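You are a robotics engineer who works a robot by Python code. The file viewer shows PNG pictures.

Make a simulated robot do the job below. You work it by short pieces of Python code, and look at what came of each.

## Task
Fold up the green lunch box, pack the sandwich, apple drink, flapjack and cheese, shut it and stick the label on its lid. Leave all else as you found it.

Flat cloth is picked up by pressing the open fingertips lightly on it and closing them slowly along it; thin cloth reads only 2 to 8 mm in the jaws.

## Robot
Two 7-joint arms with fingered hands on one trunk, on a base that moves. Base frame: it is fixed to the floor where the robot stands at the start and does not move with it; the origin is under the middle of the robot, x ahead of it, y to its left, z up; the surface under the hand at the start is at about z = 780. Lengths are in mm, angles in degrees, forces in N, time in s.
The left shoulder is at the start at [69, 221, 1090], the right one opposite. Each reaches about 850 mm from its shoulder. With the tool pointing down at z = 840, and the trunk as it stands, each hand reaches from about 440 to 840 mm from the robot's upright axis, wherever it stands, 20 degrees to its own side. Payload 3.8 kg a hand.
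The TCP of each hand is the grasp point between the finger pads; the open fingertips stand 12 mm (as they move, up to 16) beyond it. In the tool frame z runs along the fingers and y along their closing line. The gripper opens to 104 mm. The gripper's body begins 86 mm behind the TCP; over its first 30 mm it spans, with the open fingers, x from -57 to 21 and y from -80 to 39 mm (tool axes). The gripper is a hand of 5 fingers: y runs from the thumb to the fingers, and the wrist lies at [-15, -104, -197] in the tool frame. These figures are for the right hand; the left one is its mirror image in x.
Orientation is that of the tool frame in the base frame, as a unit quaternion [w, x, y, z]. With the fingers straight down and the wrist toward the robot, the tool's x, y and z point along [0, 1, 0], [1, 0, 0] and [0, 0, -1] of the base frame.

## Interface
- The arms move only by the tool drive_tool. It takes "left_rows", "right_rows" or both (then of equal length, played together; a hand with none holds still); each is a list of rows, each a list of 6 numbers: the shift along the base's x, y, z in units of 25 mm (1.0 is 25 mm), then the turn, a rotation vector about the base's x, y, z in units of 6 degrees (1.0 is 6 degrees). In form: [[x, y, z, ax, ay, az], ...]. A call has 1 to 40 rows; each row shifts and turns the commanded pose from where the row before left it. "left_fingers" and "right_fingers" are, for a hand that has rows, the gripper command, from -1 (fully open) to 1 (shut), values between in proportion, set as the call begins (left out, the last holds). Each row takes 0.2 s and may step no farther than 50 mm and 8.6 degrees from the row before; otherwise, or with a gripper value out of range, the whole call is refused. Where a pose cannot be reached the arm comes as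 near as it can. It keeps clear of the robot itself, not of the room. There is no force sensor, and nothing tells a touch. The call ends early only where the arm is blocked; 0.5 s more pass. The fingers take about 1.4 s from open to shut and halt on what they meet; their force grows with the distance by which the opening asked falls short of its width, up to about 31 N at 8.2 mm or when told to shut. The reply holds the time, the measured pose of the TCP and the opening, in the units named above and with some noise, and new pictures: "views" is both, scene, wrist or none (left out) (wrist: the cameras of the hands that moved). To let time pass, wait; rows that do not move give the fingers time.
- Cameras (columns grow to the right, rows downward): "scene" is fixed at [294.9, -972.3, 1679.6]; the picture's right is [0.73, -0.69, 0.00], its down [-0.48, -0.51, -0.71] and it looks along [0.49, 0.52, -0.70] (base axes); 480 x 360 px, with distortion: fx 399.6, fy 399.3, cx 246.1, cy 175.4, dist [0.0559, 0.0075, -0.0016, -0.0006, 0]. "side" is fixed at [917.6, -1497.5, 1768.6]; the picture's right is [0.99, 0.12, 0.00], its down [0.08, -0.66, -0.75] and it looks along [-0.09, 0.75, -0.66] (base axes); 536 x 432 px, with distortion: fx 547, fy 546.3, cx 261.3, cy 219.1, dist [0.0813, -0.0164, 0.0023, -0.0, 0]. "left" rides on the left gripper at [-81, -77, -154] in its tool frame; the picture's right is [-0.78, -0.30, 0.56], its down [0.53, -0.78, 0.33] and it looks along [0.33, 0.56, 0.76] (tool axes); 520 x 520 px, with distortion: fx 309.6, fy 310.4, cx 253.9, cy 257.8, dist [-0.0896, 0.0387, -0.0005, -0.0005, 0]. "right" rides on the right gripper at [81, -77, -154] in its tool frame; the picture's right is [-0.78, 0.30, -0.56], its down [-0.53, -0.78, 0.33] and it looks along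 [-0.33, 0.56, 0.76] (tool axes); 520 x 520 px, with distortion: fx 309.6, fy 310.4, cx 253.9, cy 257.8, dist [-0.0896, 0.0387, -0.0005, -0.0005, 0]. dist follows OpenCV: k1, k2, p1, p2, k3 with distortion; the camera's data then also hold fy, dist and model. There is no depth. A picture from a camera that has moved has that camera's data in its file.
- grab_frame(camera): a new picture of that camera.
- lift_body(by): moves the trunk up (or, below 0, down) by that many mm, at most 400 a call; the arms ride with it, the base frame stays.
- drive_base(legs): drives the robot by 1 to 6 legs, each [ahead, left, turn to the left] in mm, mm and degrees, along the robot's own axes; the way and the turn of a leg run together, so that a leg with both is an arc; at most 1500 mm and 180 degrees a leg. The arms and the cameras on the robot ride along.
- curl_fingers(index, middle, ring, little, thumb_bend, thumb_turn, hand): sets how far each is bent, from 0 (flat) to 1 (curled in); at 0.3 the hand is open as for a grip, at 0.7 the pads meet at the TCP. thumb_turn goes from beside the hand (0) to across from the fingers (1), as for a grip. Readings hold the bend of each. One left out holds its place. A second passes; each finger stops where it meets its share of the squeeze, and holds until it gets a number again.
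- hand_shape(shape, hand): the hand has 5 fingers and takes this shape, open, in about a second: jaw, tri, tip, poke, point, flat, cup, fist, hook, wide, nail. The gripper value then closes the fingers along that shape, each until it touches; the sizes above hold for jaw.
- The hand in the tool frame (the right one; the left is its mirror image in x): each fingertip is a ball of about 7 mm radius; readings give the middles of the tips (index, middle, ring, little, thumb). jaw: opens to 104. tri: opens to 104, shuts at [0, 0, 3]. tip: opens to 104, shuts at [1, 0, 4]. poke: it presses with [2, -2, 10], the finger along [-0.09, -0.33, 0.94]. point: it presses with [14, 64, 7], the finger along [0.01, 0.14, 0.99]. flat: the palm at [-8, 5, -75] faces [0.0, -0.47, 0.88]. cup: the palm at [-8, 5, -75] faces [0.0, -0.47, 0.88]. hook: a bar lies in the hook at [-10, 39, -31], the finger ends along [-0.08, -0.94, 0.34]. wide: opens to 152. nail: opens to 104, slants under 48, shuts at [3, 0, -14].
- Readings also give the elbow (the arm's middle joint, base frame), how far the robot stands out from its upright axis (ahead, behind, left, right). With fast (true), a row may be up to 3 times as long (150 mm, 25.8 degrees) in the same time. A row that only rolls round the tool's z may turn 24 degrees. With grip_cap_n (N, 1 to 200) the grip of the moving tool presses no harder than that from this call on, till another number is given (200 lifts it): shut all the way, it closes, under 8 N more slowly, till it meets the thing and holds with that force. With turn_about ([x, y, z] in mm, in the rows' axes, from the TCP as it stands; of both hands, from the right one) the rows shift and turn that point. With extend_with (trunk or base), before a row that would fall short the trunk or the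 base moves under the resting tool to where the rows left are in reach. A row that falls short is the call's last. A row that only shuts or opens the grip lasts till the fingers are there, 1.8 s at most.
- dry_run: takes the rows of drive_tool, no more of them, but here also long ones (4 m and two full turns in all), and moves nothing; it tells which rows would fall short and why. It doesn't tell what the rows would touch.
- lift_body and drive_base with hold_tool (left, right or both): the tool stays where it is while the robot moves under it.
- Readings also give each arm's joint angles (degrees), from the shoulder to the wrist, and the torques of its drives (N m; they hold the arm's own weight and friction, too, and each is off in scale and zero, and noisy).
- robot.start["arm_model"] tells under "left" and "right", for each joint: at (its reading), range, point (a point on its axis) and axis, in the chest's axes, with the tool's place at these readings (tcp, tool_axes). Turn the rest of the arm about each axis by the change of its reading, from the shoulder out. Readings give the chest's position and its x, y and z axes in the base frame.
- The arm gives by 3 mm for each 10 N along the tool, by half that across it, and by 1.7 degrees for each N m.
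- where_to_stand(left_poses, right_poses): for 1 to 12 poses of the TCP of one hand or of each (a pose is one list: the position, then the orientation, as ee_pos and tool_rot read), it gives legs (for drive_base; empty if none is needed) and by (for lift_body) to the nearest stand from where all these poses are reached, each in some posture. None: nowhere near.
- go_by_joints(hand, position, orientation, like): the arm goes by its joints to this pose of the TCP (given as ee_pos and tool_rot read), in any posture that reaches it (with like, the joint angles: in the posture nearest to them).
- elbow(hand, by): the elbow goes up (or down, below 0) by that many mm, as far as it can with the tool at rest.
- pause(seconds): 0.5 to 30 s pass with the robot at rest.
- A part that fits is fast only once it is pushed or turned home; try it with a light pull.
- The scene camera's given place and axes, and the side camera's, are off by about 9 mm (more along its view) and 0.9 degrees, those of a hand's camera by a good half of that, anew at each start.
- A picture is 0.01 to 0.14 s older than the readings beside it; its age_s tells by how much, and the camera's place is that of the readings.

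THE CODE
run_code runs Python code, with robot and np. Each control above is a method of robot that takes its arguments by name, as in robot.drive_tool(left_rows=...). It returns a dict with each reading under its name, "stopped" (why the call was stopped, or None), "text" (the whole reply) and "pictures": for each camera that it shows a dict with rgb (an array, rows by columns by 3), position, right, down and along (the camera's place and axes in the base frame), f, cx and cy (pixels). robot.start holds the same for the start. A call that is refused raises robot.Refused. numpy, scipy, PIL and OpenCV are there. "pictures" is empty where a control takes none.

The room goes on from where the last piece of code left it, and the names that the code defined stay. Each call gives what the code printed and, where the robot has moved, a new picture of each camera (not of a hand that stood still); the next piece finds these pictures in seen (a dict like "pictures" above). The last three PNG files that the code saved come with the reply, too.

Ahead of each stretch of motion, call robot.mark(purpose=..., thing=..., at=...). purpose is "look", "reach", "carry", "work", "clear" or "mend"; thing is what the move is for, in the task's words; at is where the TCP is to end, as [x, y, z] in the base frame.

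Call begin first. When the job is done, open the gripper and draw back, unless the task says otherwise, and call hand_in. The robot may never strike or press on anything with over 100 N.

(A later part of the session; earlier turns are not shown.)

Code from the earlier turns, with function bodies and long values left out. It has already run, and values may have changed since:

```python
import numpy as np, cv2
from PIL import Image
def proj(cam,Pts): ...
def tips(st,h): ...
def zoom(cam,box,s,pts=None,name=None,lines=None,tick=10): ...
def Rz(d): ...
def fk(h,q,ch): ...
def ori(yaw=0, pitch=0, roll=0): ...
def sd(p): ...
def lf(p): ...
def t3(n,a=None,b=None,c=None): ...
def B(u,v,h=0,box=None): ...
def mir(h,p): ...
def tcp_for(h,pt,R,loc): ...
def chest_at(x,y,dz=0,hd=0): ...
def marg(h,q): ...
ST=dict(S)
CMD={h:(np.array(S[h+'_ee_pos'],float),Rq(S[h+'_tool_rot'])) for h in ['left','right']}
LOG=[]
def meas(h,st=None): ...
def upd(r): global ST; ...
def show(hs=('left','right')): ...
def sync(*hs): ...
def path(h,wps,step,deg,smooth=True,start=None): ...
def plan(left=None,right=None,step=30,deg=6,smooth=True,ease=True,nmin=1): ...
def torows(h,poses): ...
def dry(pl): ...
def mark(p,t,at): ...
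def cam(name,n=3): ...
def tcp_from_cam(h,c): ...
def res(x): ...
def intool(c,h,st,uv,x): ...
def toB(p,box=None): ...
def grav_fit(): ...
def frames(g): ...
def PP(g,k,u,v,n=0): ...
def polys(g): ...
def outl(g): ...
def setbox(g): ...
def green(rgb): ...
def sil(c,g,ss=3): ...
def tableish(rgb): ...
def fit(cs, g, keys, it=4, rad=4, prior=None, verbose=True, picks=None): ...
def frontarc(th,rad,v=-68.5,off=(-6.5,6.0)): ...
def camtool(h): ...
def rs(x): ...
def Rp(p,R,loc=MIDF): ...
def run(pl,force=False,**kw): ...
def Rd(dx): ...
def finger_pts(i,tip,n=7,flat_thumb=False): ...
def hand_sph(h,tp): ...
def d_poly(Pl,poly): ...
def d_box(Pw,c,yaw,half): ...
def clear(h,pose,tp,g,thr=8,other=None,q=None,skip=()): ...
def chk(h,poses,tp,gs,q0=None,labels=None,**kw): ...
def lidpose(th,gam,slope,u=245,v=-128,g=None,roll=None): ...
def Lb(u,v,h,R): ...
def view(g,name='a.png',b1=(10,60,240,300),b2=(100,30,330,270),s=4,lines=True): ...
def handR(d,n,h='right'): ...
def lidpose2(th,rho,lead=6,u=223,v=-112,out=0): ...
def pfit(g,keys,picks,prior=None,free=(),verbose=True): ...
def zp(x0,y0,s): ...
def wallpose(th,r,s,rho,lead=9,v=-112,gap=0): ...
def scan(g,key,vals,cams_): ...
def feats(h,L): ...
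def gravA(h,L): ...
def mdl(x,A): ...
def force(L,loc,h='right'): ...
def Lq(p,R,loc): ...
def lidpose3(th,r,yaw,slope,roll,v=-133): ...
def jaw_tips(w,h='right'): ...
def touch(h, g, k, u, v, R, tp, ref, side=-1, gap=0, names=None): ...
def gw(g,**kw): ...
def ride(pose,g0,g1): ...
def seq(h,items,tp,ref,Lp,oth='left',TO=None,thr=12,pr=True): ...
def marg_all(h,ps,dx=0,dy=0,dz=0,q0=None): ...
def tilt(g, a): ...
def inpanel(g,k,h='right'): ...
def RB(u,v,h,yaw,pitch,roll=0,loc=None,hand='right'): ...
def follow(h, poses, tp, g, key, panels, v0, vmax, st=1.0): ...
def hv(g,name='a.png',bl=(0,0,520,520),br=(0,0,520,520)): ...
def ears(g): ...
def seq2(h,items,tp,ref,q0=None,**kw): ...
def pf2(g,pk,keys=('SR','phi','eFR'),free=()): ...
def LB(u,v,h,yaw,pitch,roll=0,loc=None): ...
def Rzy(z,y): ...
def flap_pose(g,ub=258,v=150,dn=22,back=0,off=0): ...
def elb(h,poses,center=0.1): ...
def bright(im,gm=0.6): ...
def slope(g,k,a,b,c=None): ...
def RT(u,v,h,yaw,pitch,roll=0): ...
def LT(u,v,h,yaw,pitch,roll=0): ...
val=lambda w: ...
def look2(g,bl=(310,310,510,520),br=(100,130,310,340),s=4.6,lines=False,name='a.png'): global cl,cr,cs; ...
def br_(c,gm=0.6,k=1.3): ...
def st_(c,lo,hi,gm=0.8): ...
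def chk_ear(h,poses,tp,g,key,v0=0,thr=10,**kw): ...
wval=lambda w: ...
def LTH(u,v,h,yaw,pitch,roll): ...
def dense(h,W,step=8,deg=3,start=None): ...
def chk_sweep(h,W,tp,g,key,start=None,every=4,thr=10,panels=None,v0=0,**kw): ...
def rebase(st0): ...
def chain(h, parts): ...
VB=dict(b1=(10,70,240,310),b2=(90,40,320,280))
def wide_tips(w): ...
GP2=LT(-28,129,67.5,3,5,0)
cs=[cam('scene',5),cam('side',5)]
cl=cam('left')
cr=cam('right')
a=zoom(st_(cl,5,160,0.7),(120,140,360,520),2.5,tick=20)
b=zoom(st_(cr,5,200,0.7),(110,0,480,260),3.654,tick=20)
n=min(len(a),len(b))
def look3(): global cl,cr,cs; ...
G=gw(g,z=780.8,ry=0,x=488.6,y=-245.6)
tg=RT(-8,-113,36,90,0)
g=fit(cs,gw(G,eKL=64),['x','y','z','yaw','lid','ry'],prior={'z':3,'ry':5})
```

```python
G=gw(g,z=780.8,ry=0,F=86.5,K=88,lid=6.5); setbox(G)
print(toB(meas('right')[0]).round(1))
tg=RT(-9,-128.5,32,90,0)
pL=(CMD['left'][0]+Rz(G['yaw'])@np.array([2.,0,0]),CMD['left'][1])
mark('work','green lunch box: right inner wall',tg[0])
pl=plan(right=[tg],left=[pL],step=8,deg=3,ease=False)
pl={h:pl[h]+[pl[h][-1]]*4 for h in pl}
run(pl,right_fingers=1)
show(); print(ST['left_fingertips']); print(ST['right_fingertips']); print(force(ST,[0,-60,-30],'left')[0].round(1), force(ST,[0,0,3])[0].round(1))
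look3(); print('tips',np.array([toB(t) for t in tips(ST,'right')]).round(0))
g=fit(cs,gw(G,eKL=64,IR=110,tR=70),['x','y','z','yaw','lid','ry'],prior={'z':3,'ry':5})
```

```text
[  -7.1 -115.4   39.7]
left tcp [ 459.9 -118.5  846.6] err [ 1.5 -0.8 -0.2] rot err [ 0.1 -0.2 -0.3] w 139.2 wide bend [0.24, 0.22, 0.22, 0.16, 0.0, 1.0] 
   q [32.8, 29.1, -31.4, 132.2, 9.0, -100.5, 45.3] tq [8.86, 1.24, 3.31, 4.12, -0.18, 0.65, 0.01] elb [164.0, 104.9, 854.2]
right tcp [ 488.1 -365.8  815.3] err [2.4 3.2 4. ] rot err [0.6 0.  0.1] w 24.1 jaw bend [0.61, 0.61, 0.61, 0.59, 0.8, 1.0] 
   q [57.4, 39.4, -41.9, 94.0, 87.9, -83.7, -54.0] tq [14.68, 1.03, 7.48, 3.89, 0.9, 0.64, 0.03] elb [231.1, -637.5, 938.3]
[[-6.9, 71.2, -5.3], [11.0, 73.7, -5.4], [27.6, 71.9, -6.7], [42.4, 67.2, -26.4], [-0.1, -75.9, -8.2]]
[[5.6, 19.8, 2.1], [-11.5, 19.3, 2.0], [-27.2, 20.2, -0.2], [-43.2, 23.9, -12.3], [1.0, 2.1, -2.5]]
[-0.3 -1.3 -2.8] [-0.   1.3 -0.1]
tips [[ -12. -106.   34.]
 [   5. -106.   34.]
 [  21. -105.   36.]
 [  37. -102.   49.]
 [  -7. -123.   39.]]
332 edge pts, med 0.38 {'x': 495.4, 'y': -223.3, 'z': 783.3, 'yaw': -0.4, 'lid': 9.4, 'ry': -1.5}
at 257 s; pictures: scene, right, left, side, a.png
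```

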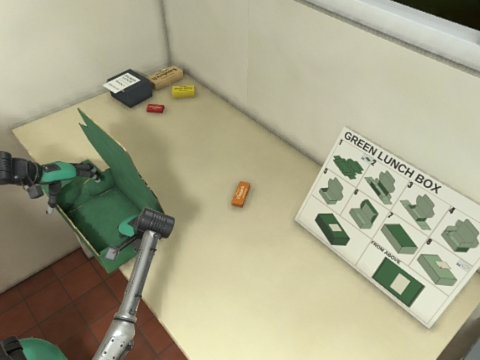

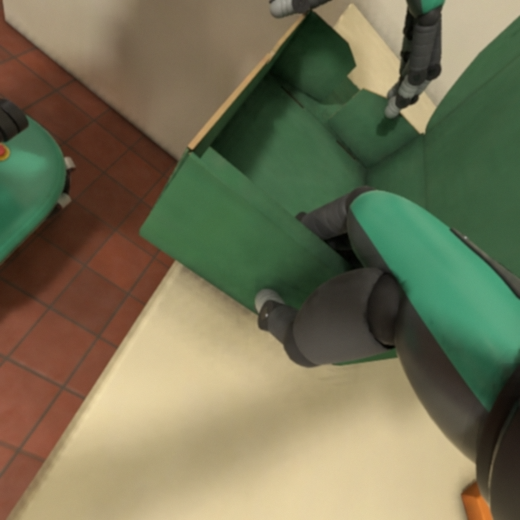

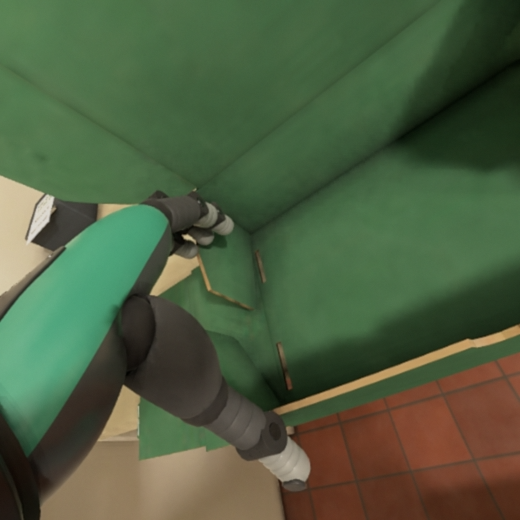

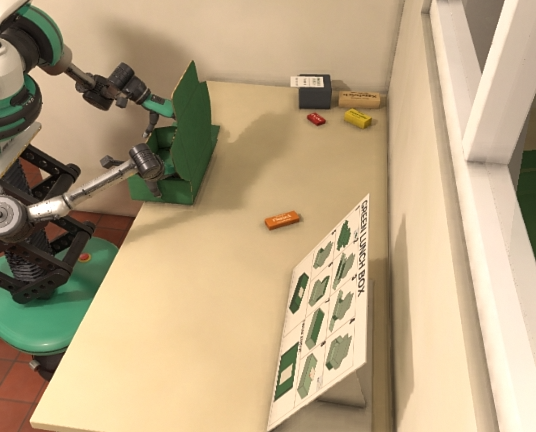

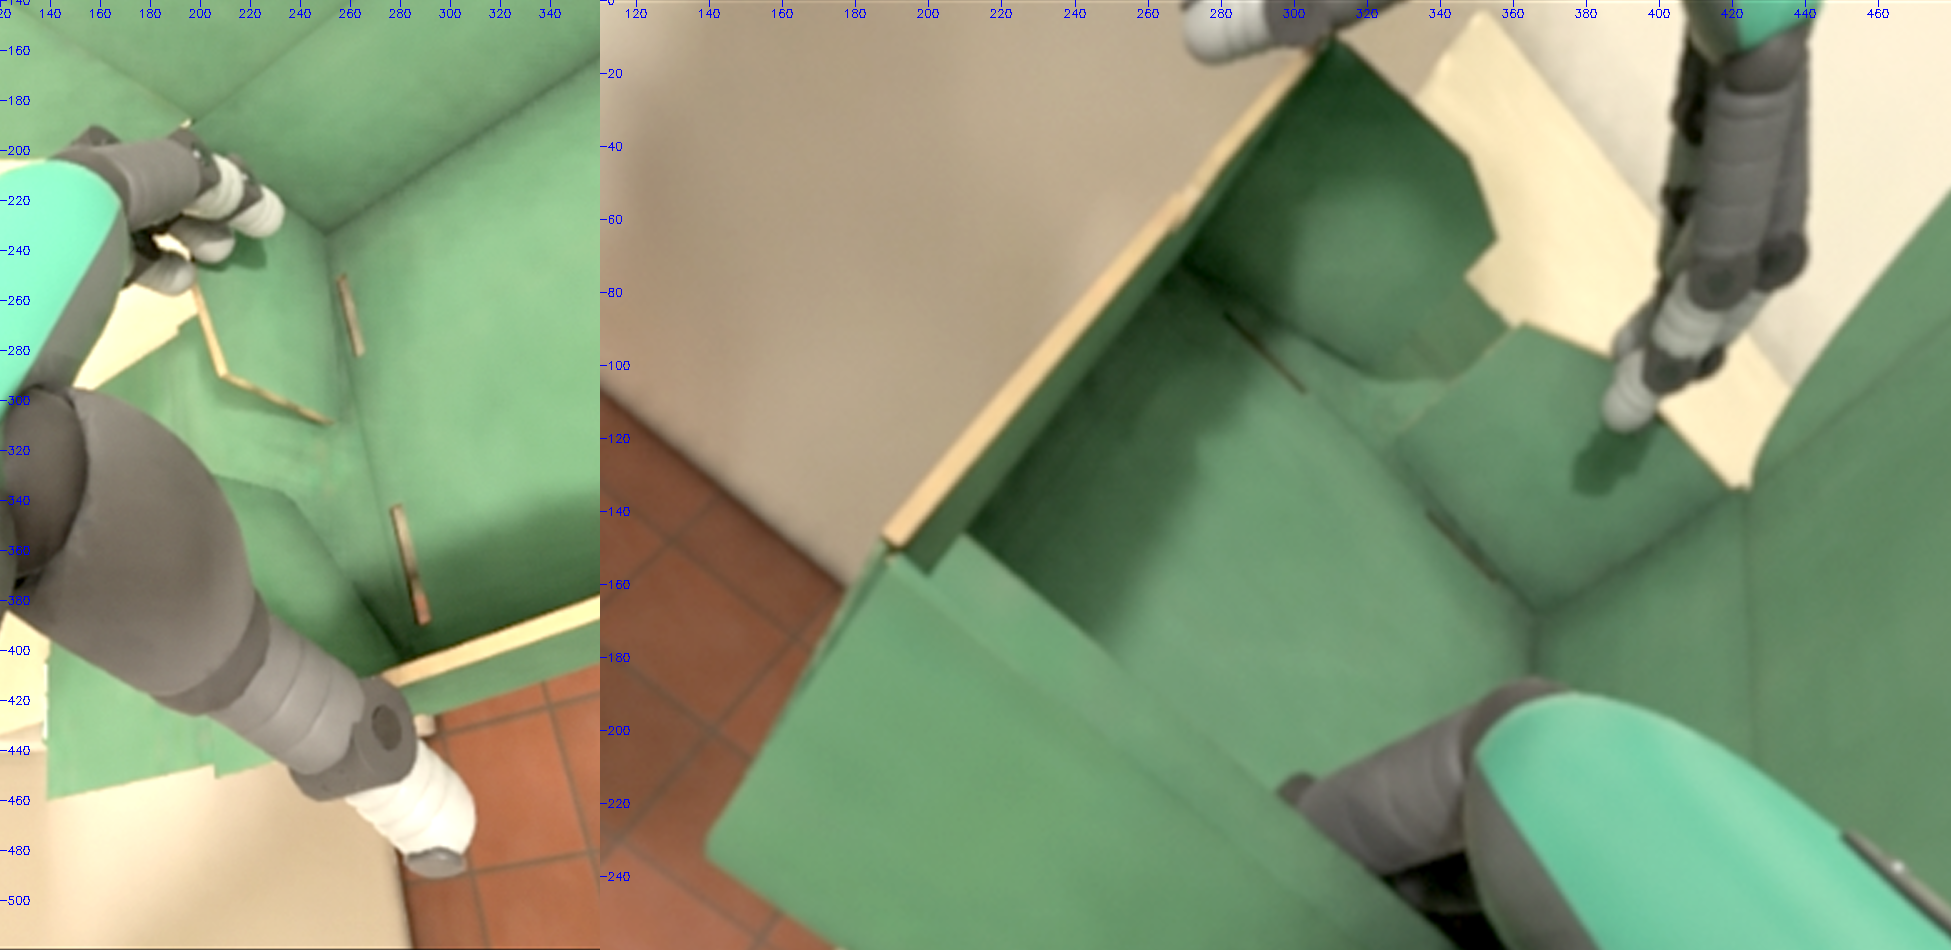

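```python
print(list(ST.keys())); print(ST.get('text','')[:400])
g=fit(cs,gw(g,F=90,K=90,lid=7),['x','y','z','yaw','lid','ry','rx'],prior={'z':3,'ry':5,'rx':5}); g=fit(cs,g,['x','y','z','yaw','lid','ry','rx'],prior={'z':3,'ry':5,'rx':5},rad=3)
view(g,'b.png',**VB)
Image.fromarray(np.hstack([zoom(st_(cr,10,200,0.7),(170,125,240,195),13,tick=5),zoom(st_(cs[1],10,200,0.7),(125,150,205,220),13,tick=5)])).save('a.png')
```

```text
['stopped', 'text', 'clock', 'left_ee_pos', 'left_tool_rot', 'left_width', 'left_shape', 'left_bend', 'left_fingertips', 'left_joint angles', 'left_joint torques', 'left_elbow', 'right_ee_pos', 'right_tool_rot', 'right_width', 'right_shape', 'right_bend', 'right_fingertips', 'right_joint angles', 'right_joint torques', 'right_elbow', 'trunk travel left (down, up)', 'robot x, y, heading', 'stands out', 'chest position', 'chest axes', 'pictures', 'arm_model', "left joints allow a turn about the tool's z of", "right joints allow a turn about the tool's z of", 'left hand out of reach, approached as far as the arm can']
clock: 0.0
left_ee_pos: [546.7, 95.4, 947.3]
left_tool_rot: [0.0, 0.707, 0.707, 0.0]
left_width: 103.8
left_shape: jaw
left_bend: [0.3, 0.3, 0.3, 0.3, 0.3, 0.97]
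left_fingertips: [[-5.6, 58.2, 3.6], [10.8, 59.5, 4.2], [27.9, 60.3, 0.3], [43.7, 56.6, -19.0], [-0.3, -59.1, 2.2]]
left_joint angles: [52.2, 3.8, -21.2, 113.1, 5.1, -114.7, 23.2]
left_joint torques: [14.24, -2.23, 2.23, 4.27, -0.26, 0.76
334 edge pts, med 0.27 {'x': 495.2, 'y': -225.1, 'z': 783.4, 'yaw': -0.4, 'lid': 6.5, 'ry': -1.6, 'rx': -0.7}
340 edge pts, med 0.26 {'x': 495.2, 'y': -225.0, 'z': 783.4, 'yaw': -0.4, 'lid': 6.6, 'ry': -1.5, 'rx': -0.6}
at 257 s; pictures: b.png, a.png
```

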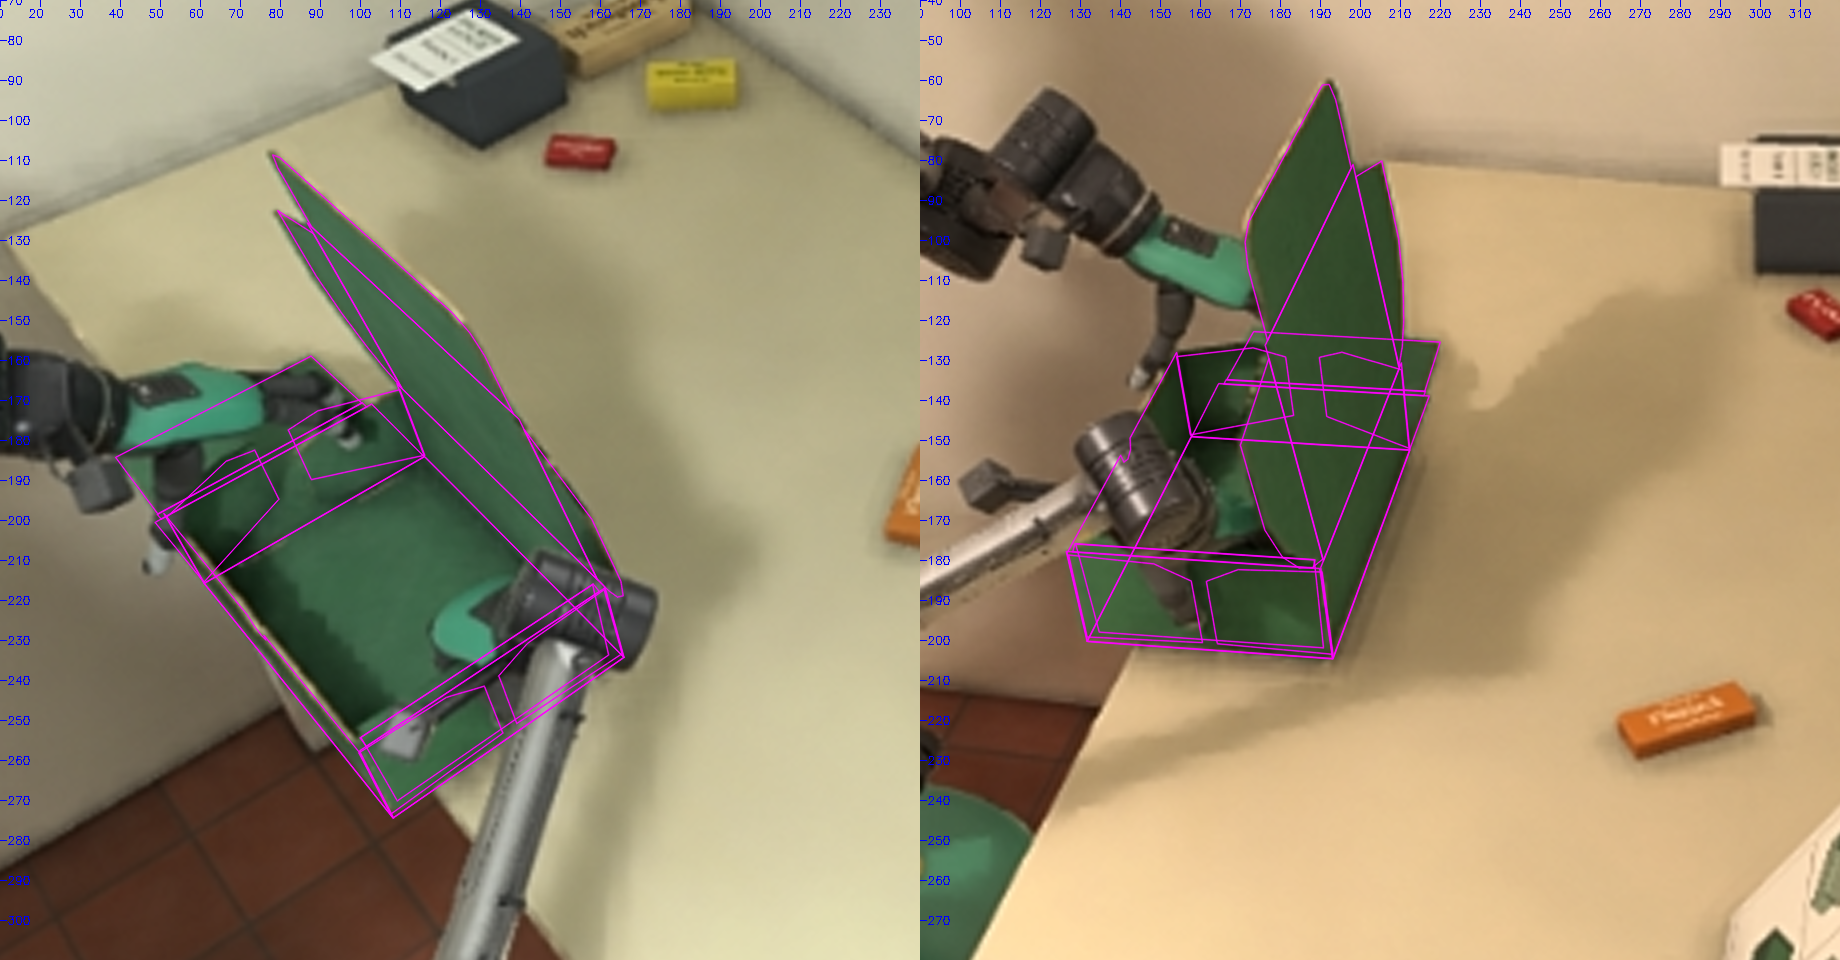

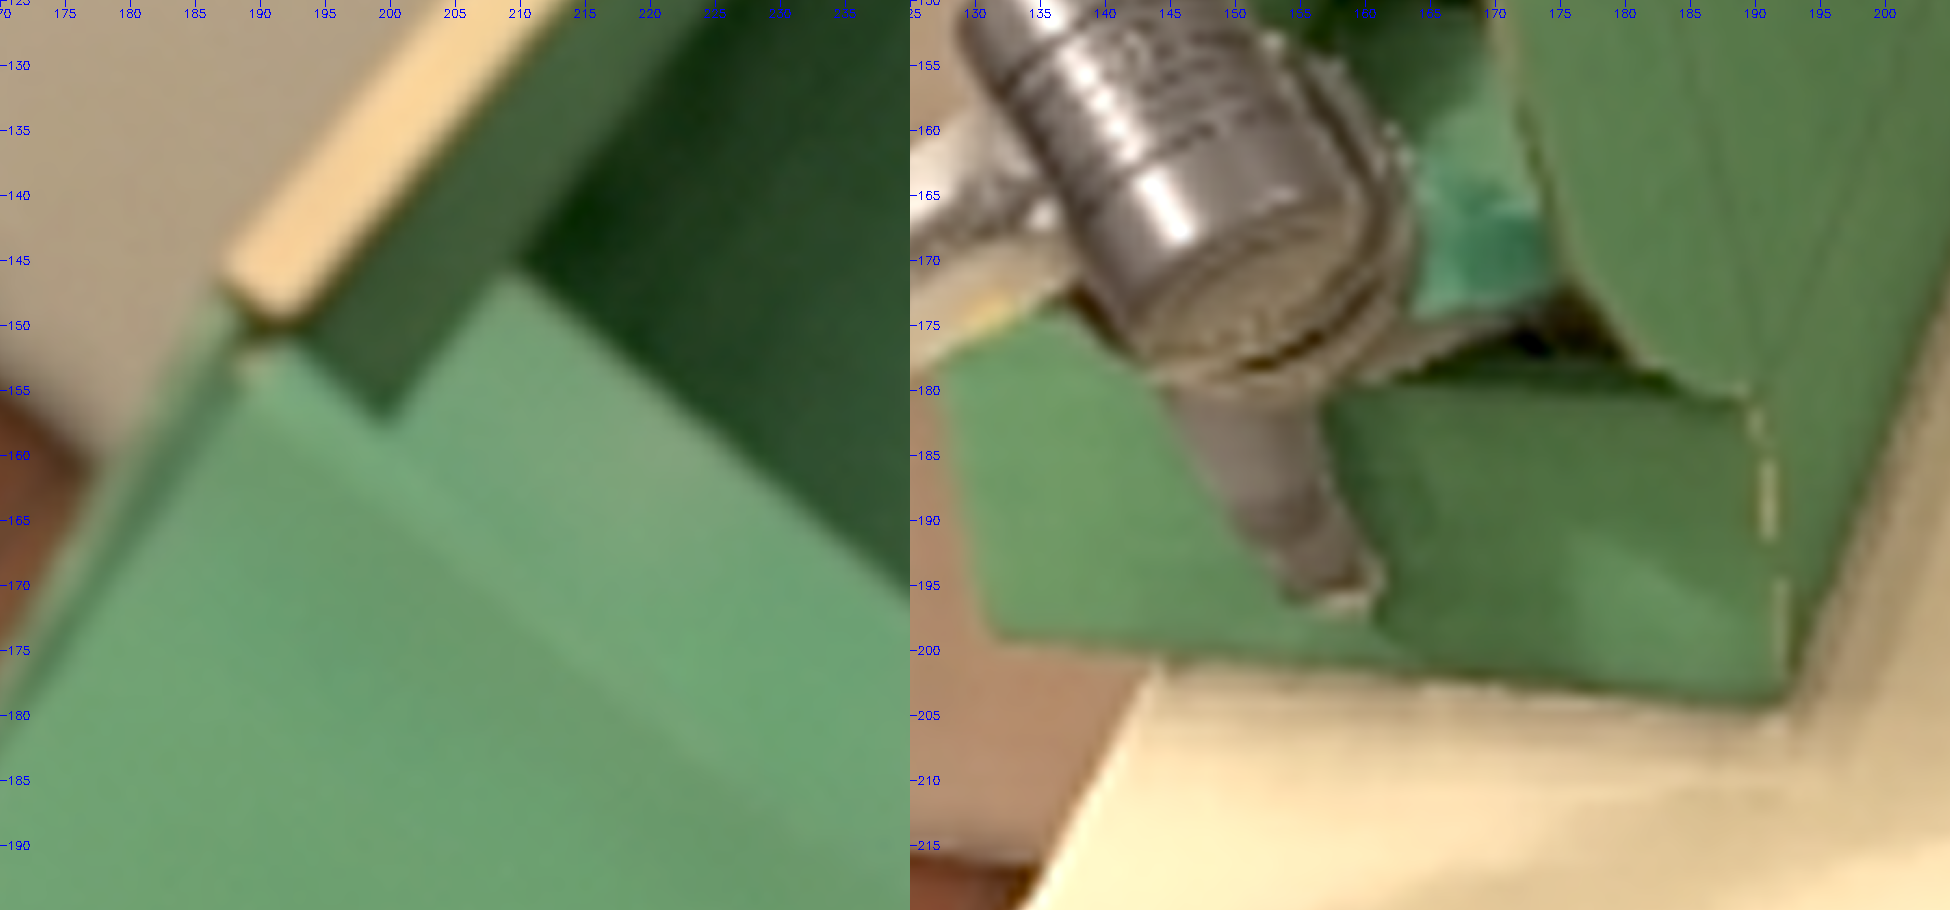

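```python
for L in LOG[-2:]:
    print([l for l in L['text'].split('\n') if not l.startswith(('left_','right_','chest','stands','trunk','robot x'))]); print([k for k in L if not k.startswith(('left_','right_'))])
```

```text
['clock: 255.4', "right joints allow a turn about the tool's z of: [130.0, -130.0]"]
['stopped', 'text', 'clock', "right joints allow a turn about the tool's z of", 'trunk travel left (down, up)', 'robot x, y, heading', 'stands out', 'chest position', 'chest axes']
['clock: 257.3', "left joints allow a turn about the tool's z of: [240.0, -20.0]", "right joints allow a turn about the tool's z of: [130.0, -130.0]"]
['stopped', 'text', 'clock', "left joints allow a turn about the tool's z of", "right joints allow a turn about the tool's z of", 'trunk travel left (down, up)', 'robot x, y, heading', 'stands out', 'chest position', 'chest axes']
at 257 s; pictures: none, as the robot has not moved
```

```python
def odd(r): return [l for l in r['text'].split('\n') if not l.startswith(('left_','right_','chest','stands','trunk','robot x','left joints','right joints'))]
p,R=CMD['right']; tg=(p+[0,0,-18],R)
mark('work','green lunch box: right wall top down',tg[0])
r=run(plan(right=[tg],step=6,ease=False)); print(odd(r))
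show(['right']); print(ST['right_fingertips']); print(force(ST,[0,-60,-30],'left')[0].round(1), force(ST,[0,0,3])[0].round(1))
cs=[cam('scene',5),cam('side',5)]; cl=cam('left'); cr=cam('right',6)
g=fit(cs,g,['x','y','z','yaw','lid','ry','rx'],prior={'z':3,'ry':5,'rx':5})
Image.fromarray(np.hstack([zoom(st_(cr,10,200,0.7),(165,120,235,190),13,tick=5),zoom(st_(cs[1],10,200,0.7),(125,150,205,220),13,tick=5)])).save('a.png')
```

```text
['clock: 258.4']
right tcp [ 488.  -365.   808.6] err [ 2.3  4.  15.3] rot err [ 1.4 -0.4  0.1] w 19.9 jaw bend [0.63, 0.63, 0.63, 0.64, 0.77, 1.0] 
   q [56.4, 39.3, -41.8, 93.5, 87.7, -82.5, -55.4] tq [6.81, 2.83, 1.69, 0.9, -1.12, -0.02, -0.1] elb [231.8, -636.9, 935.3]
[[5.9, 18.2, 2.7], [-10.6, 17.8, 1.9], [-27.4, 18.0, -0.4], [-42.8, 18.4, -12.9], [1.3, 0.1, -2.0]]
[-0.   0.5  0.2] [  1.2   1.4 -17.8]
321 edge pts, med 0.26 {'x': 494.7, 'y': -225.5, 'z': 779.4, 'yaw': -0.6, 'lid': 6.6, 'ry': -1.5, 'rx': 0.7}
at 259 s; pictures: scene, right, left, side, a.png
```

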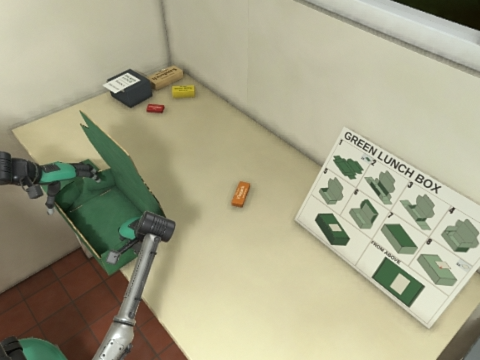

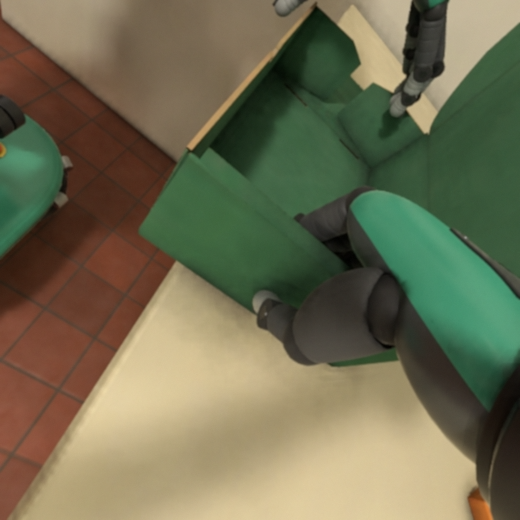

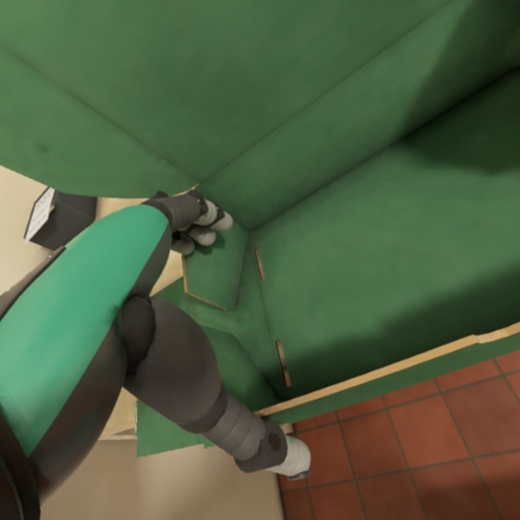

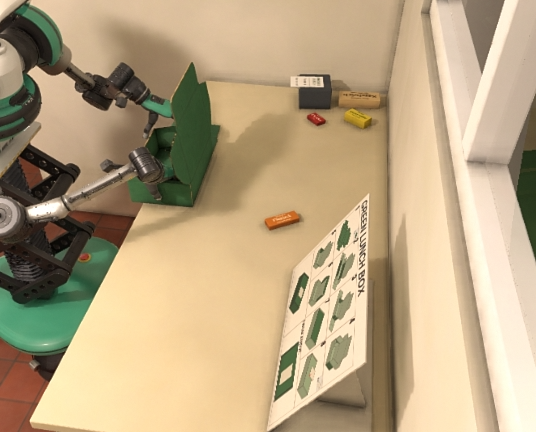

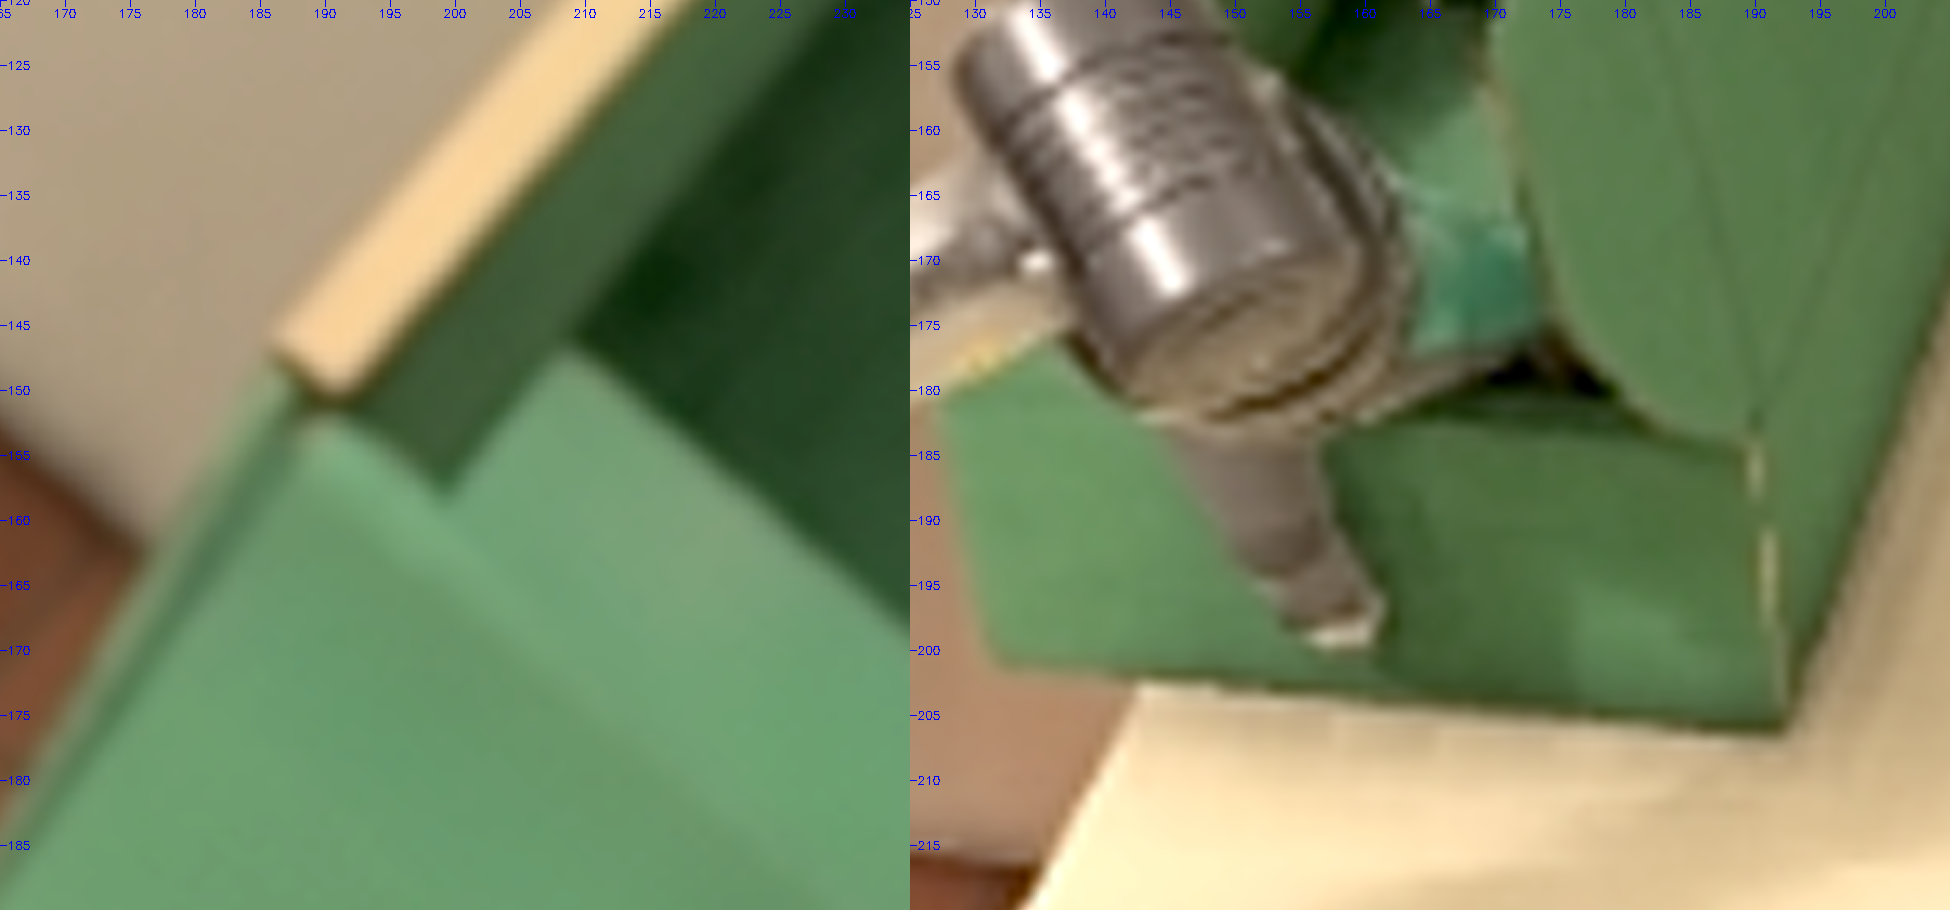

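```python
G=gw(g,z=780.8,rx=0,ry=0,eKL=64,eFL=65,K=90,F=90,lid=8); setbox(G)
print(toB(CMD['left'][0]).round(0), np.array([toB(t) for t in tips(ST,'left')]).round(0).tolist(), ST['left_width'],ST['left_bend'])
W=[LT(-36,108,100,0,4,0),LT(-26,108,104,-22,2,-4),LT(-20,104,98,-44,0,-8)]
chk('left',dense('left',W,15,8),wide_tips(128),G,thr=20,other=('right',CMD['right'],jaw_tips(10)))
def camat(h,ps):
    c=dict(cl if h=='left' else cr); p0,R0_=meas(h); D=ps[1]@R0_.T
    c['position']=ps[0]+D@(c['position']-p0)
    for k in('right','down','along'): c[k]=D@c[k]
    return c
c=camat('left',W[-1]); print(toB(c['position']).round(0),proj(c,np.array([B(-45,-124,3),B(45,-124,3),B(-83,-128,82),B(83,-128,82)])).round(0))
```

```text
[-37. 107.  68.] [[33.0, 108.0, 80.0], [33.0, 125.0, 78.0], [31.0, 143.0, 82.0], [21.0, 156.0, 99.0], [-111.0, 101.0, 67.0]] 133.0 [0.22, 0.22, 0.2, 0.16, 0.0, 1.0]
0 ok m11(j4) F/th8:14
1 ok m11(j4) 
2 ok m12(j4) 
3 ok m14(j4) 
4 ok m17(j4) lid/lit8:20 dL/lit8:20
5 ok m20(j4) lid/lit8:15 dL/lit8:16
6 ok m24(j4) lid/lit8:13 dL/lit7:19
7 ok m29(j4) lid/lit8:12
[-111.  113.  256.] [[408. 132.]
 [324. 131.]
 [462.  47.]
 [269.  71.]]
at 259 s; pictures: none, as the robot has not moved
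```

```python
W=[LT(-38,108,100,0,4,0),LT(-33,108,104,-22,2,-4),LT(-30,104,98,-42,0,-8)]
mark('look','green lunch box: right tabs',W[-1][0])
run(plan(left=W,step=25,deg=8),left_fingers=wval(104),grip_cap_n=200)
cs=[cam('scene',5),cam('side',5)]; cl=cam('left',14); cr=cam('right',6)
g=fit(cs,G,['x','y','yaw','lid'])
Image.fromarray(zoom(st_(cl,5,100,0.7),(245,25,495,175),7.4,tick=10)).save('a.png')
setbox(g)
for nm,P_ in [('base corner F',B(-86.6,-127.8,2.7)),('base corner K',B(86.6,-127.8,2.7)),('slot F',B(-45.5,-123,2.7)),('slot K',B(45.5,-123,2.7)),('top F',B(-83,-131,81.5)),('top K',B(83,-131,81.5)),('F top',PP(g,'F',-164.3,-130.6))]:
    print(nm,proj(cl,P_).round(1))
show(['right'])
```

```text
318 edge pts, med 0.25 {'x': 494.3, 'y': -228.0, 'yaw': -0.6, 'lid': 8.5}
base corner F [453.8 127.1]
base corner K [291.8 123.4]
slot F [405.6 129.5]
slot K [321.4 127.1]
top F [458.7  42.1]
top K [269.3  63.8]
F top [465.8  46.3]
right tcp [ 488.2 -365.4  808.4] err [ 2.5  3.6 15.1] rot err [ 1.4 -0.4  0.3] w 19.7 jaw bend [0.62, 0.62, 0.62, 0.64, 0.76, 1.0] 
   q [56.3, 39.3, -41.8, 93.4, 87.8, -82.6, -55.7] tq [6.6, 2.14, 1.47, 0.91, -1.2, 0.07, -0.03] elb [231.8, -636.9, 935.3]
at 261 s; pictures: scene, left, side, a.png
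```

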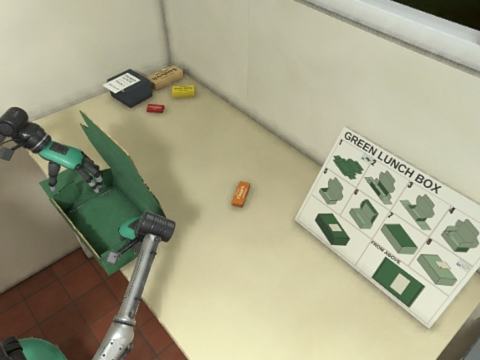

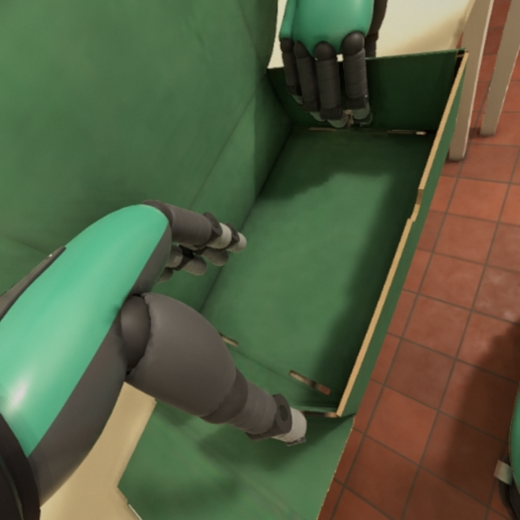

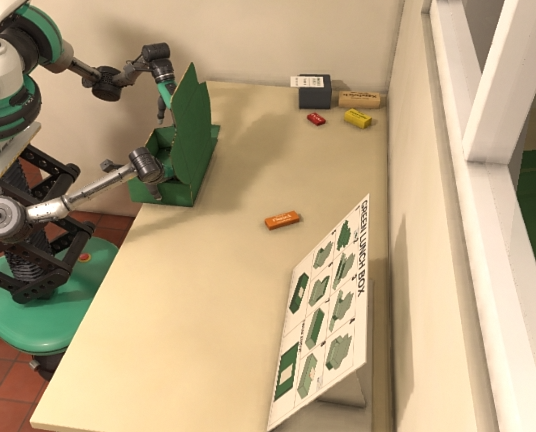

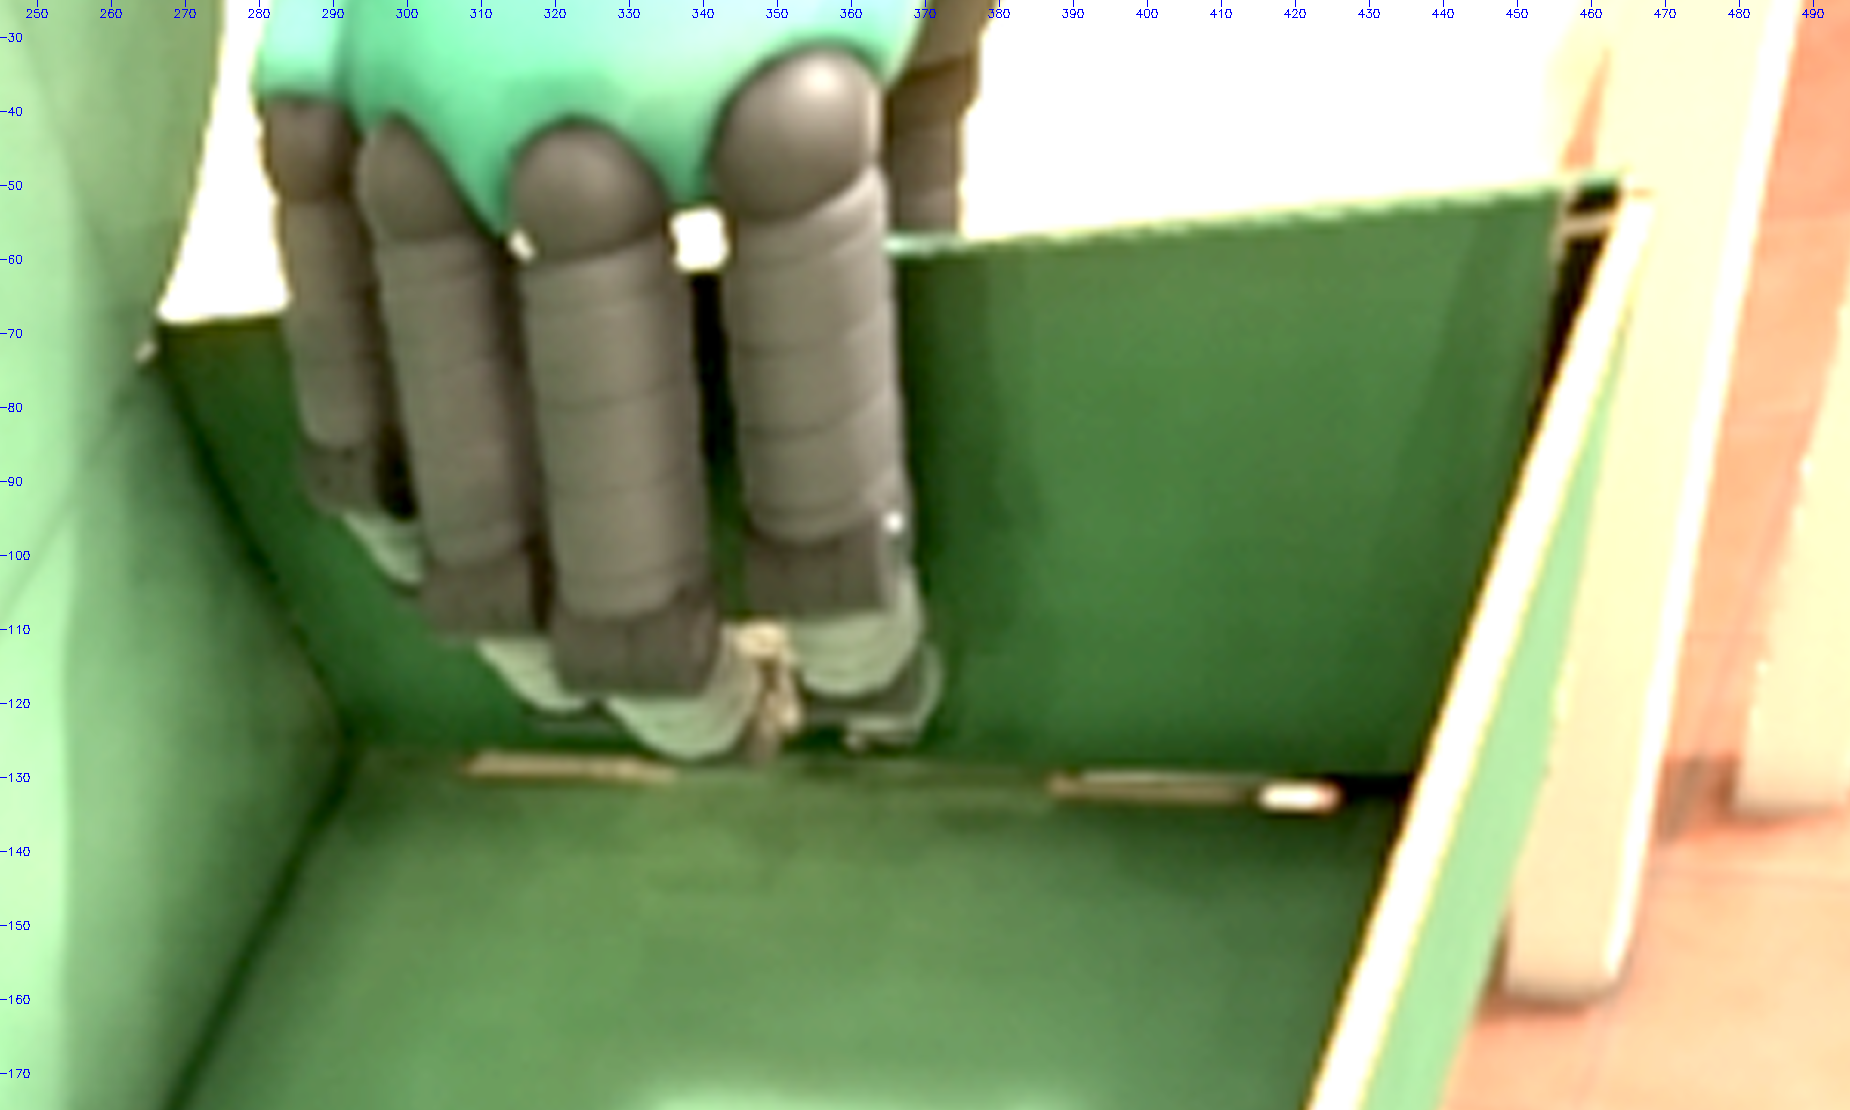

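```python
cl=cam('left',30)
a=zoom(st_(cl,5,100,0.7),(378,120,444,142),28,tick=2); b=zoom(st_(cl,5,100,0.7),(286,116,352,138),28,tick=2)
c=zoom(st_(cl,5,200,0.7),(428,40,494,62),28,tick=2)
Image.fromarray(np.vstack([a,b,c])).save('a.png')
I_=cl['rgb'].astype(float)
for x0,x1 in((372,384),(387,390),(396,410),(417,423),(428,434),(296,304),(314,328)):
    print((x0,x1),[tuple(I_[y,x0:x1].mean(0).round(0).astype(int).tolist()) for y in range(124,137)])
```

```text
(372, 384) [(11, 22, 8), (11, 22, 8), (12, 22, 8), (12, 22, 8), (15, 24, 9), (19, 26, 12), (19, 26, 11), (21, 28, 12), (25, 32, 16), (26, 34, 17), (23, 32, 15), (20, 29, 13), (20, 28, 13)]
(387, 390) [(15, 29, 12), (14, 27, 11), (13, 25, 10), (13, 24, 9), (14, 22, 8), (19, 23, 9), (31, 30, 15), (41, 38, 22), (36, 35, 19), (24, 27, 12), (19, 25, 11), (17, 25, 11), (17, 26, 12)]
(396, 410) [(14, 27, 11), (12, 25, 10), (12, 24, 9), (12, 23, 8), (11, 21, 7), (22, 28, 14), (41, 43, 28), (37, 36, 21), (39, 37, 22), (28, 28, 14), (16, 20, 7), (12, 19, 7), (12, 20, 8)]
(417, 423) [(13, 24, 10), (12, 23, 9), (10, 21, 8), (10, 20, 7), (10, 18, 6), (11, 18, 6), (17, 19, 6), (56, 50, 32), (113, 102, 80), (126, 114, 91), (65, 58, 40), (12, 12, 0), (10, 14, 4)]
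(428, 434) [(11, 22, 8), (10, 20, 7), (10, 20, 6), (10, 19, 6), (10, 18, 6), (10, 16, 6), (3, 7, 1), (3, 4, 0), (4, 4, 1), (6, 7, 2), (8, 10, 4), (10, 13, 5), (10, 14, 5)]
(296, 304) [(9, 20, 7), (9, 19, 7), (12, 20, 8), (13, 20, 8), (13, 20, 7), (13, 21, 8), (14, 22, 9), (14, 22, 9), (14, 22, 9), (14, 23, 10), (14, 24, 10), (15, 25, 11), (16, 28, 12)]
(314, 328) [(13, 23, 10), (9, 19, 6), (11, 19, 5), (26, 30, 14), (47, 45, 28), (49, 46, 29), (30, 31, 14), (22, 28, 11), (24, 33, 16), (25, 36, 18), (25, 37, 18), (24, 37, 18), (24, 38, 18)]
at 261 s; pictures: a.png
```

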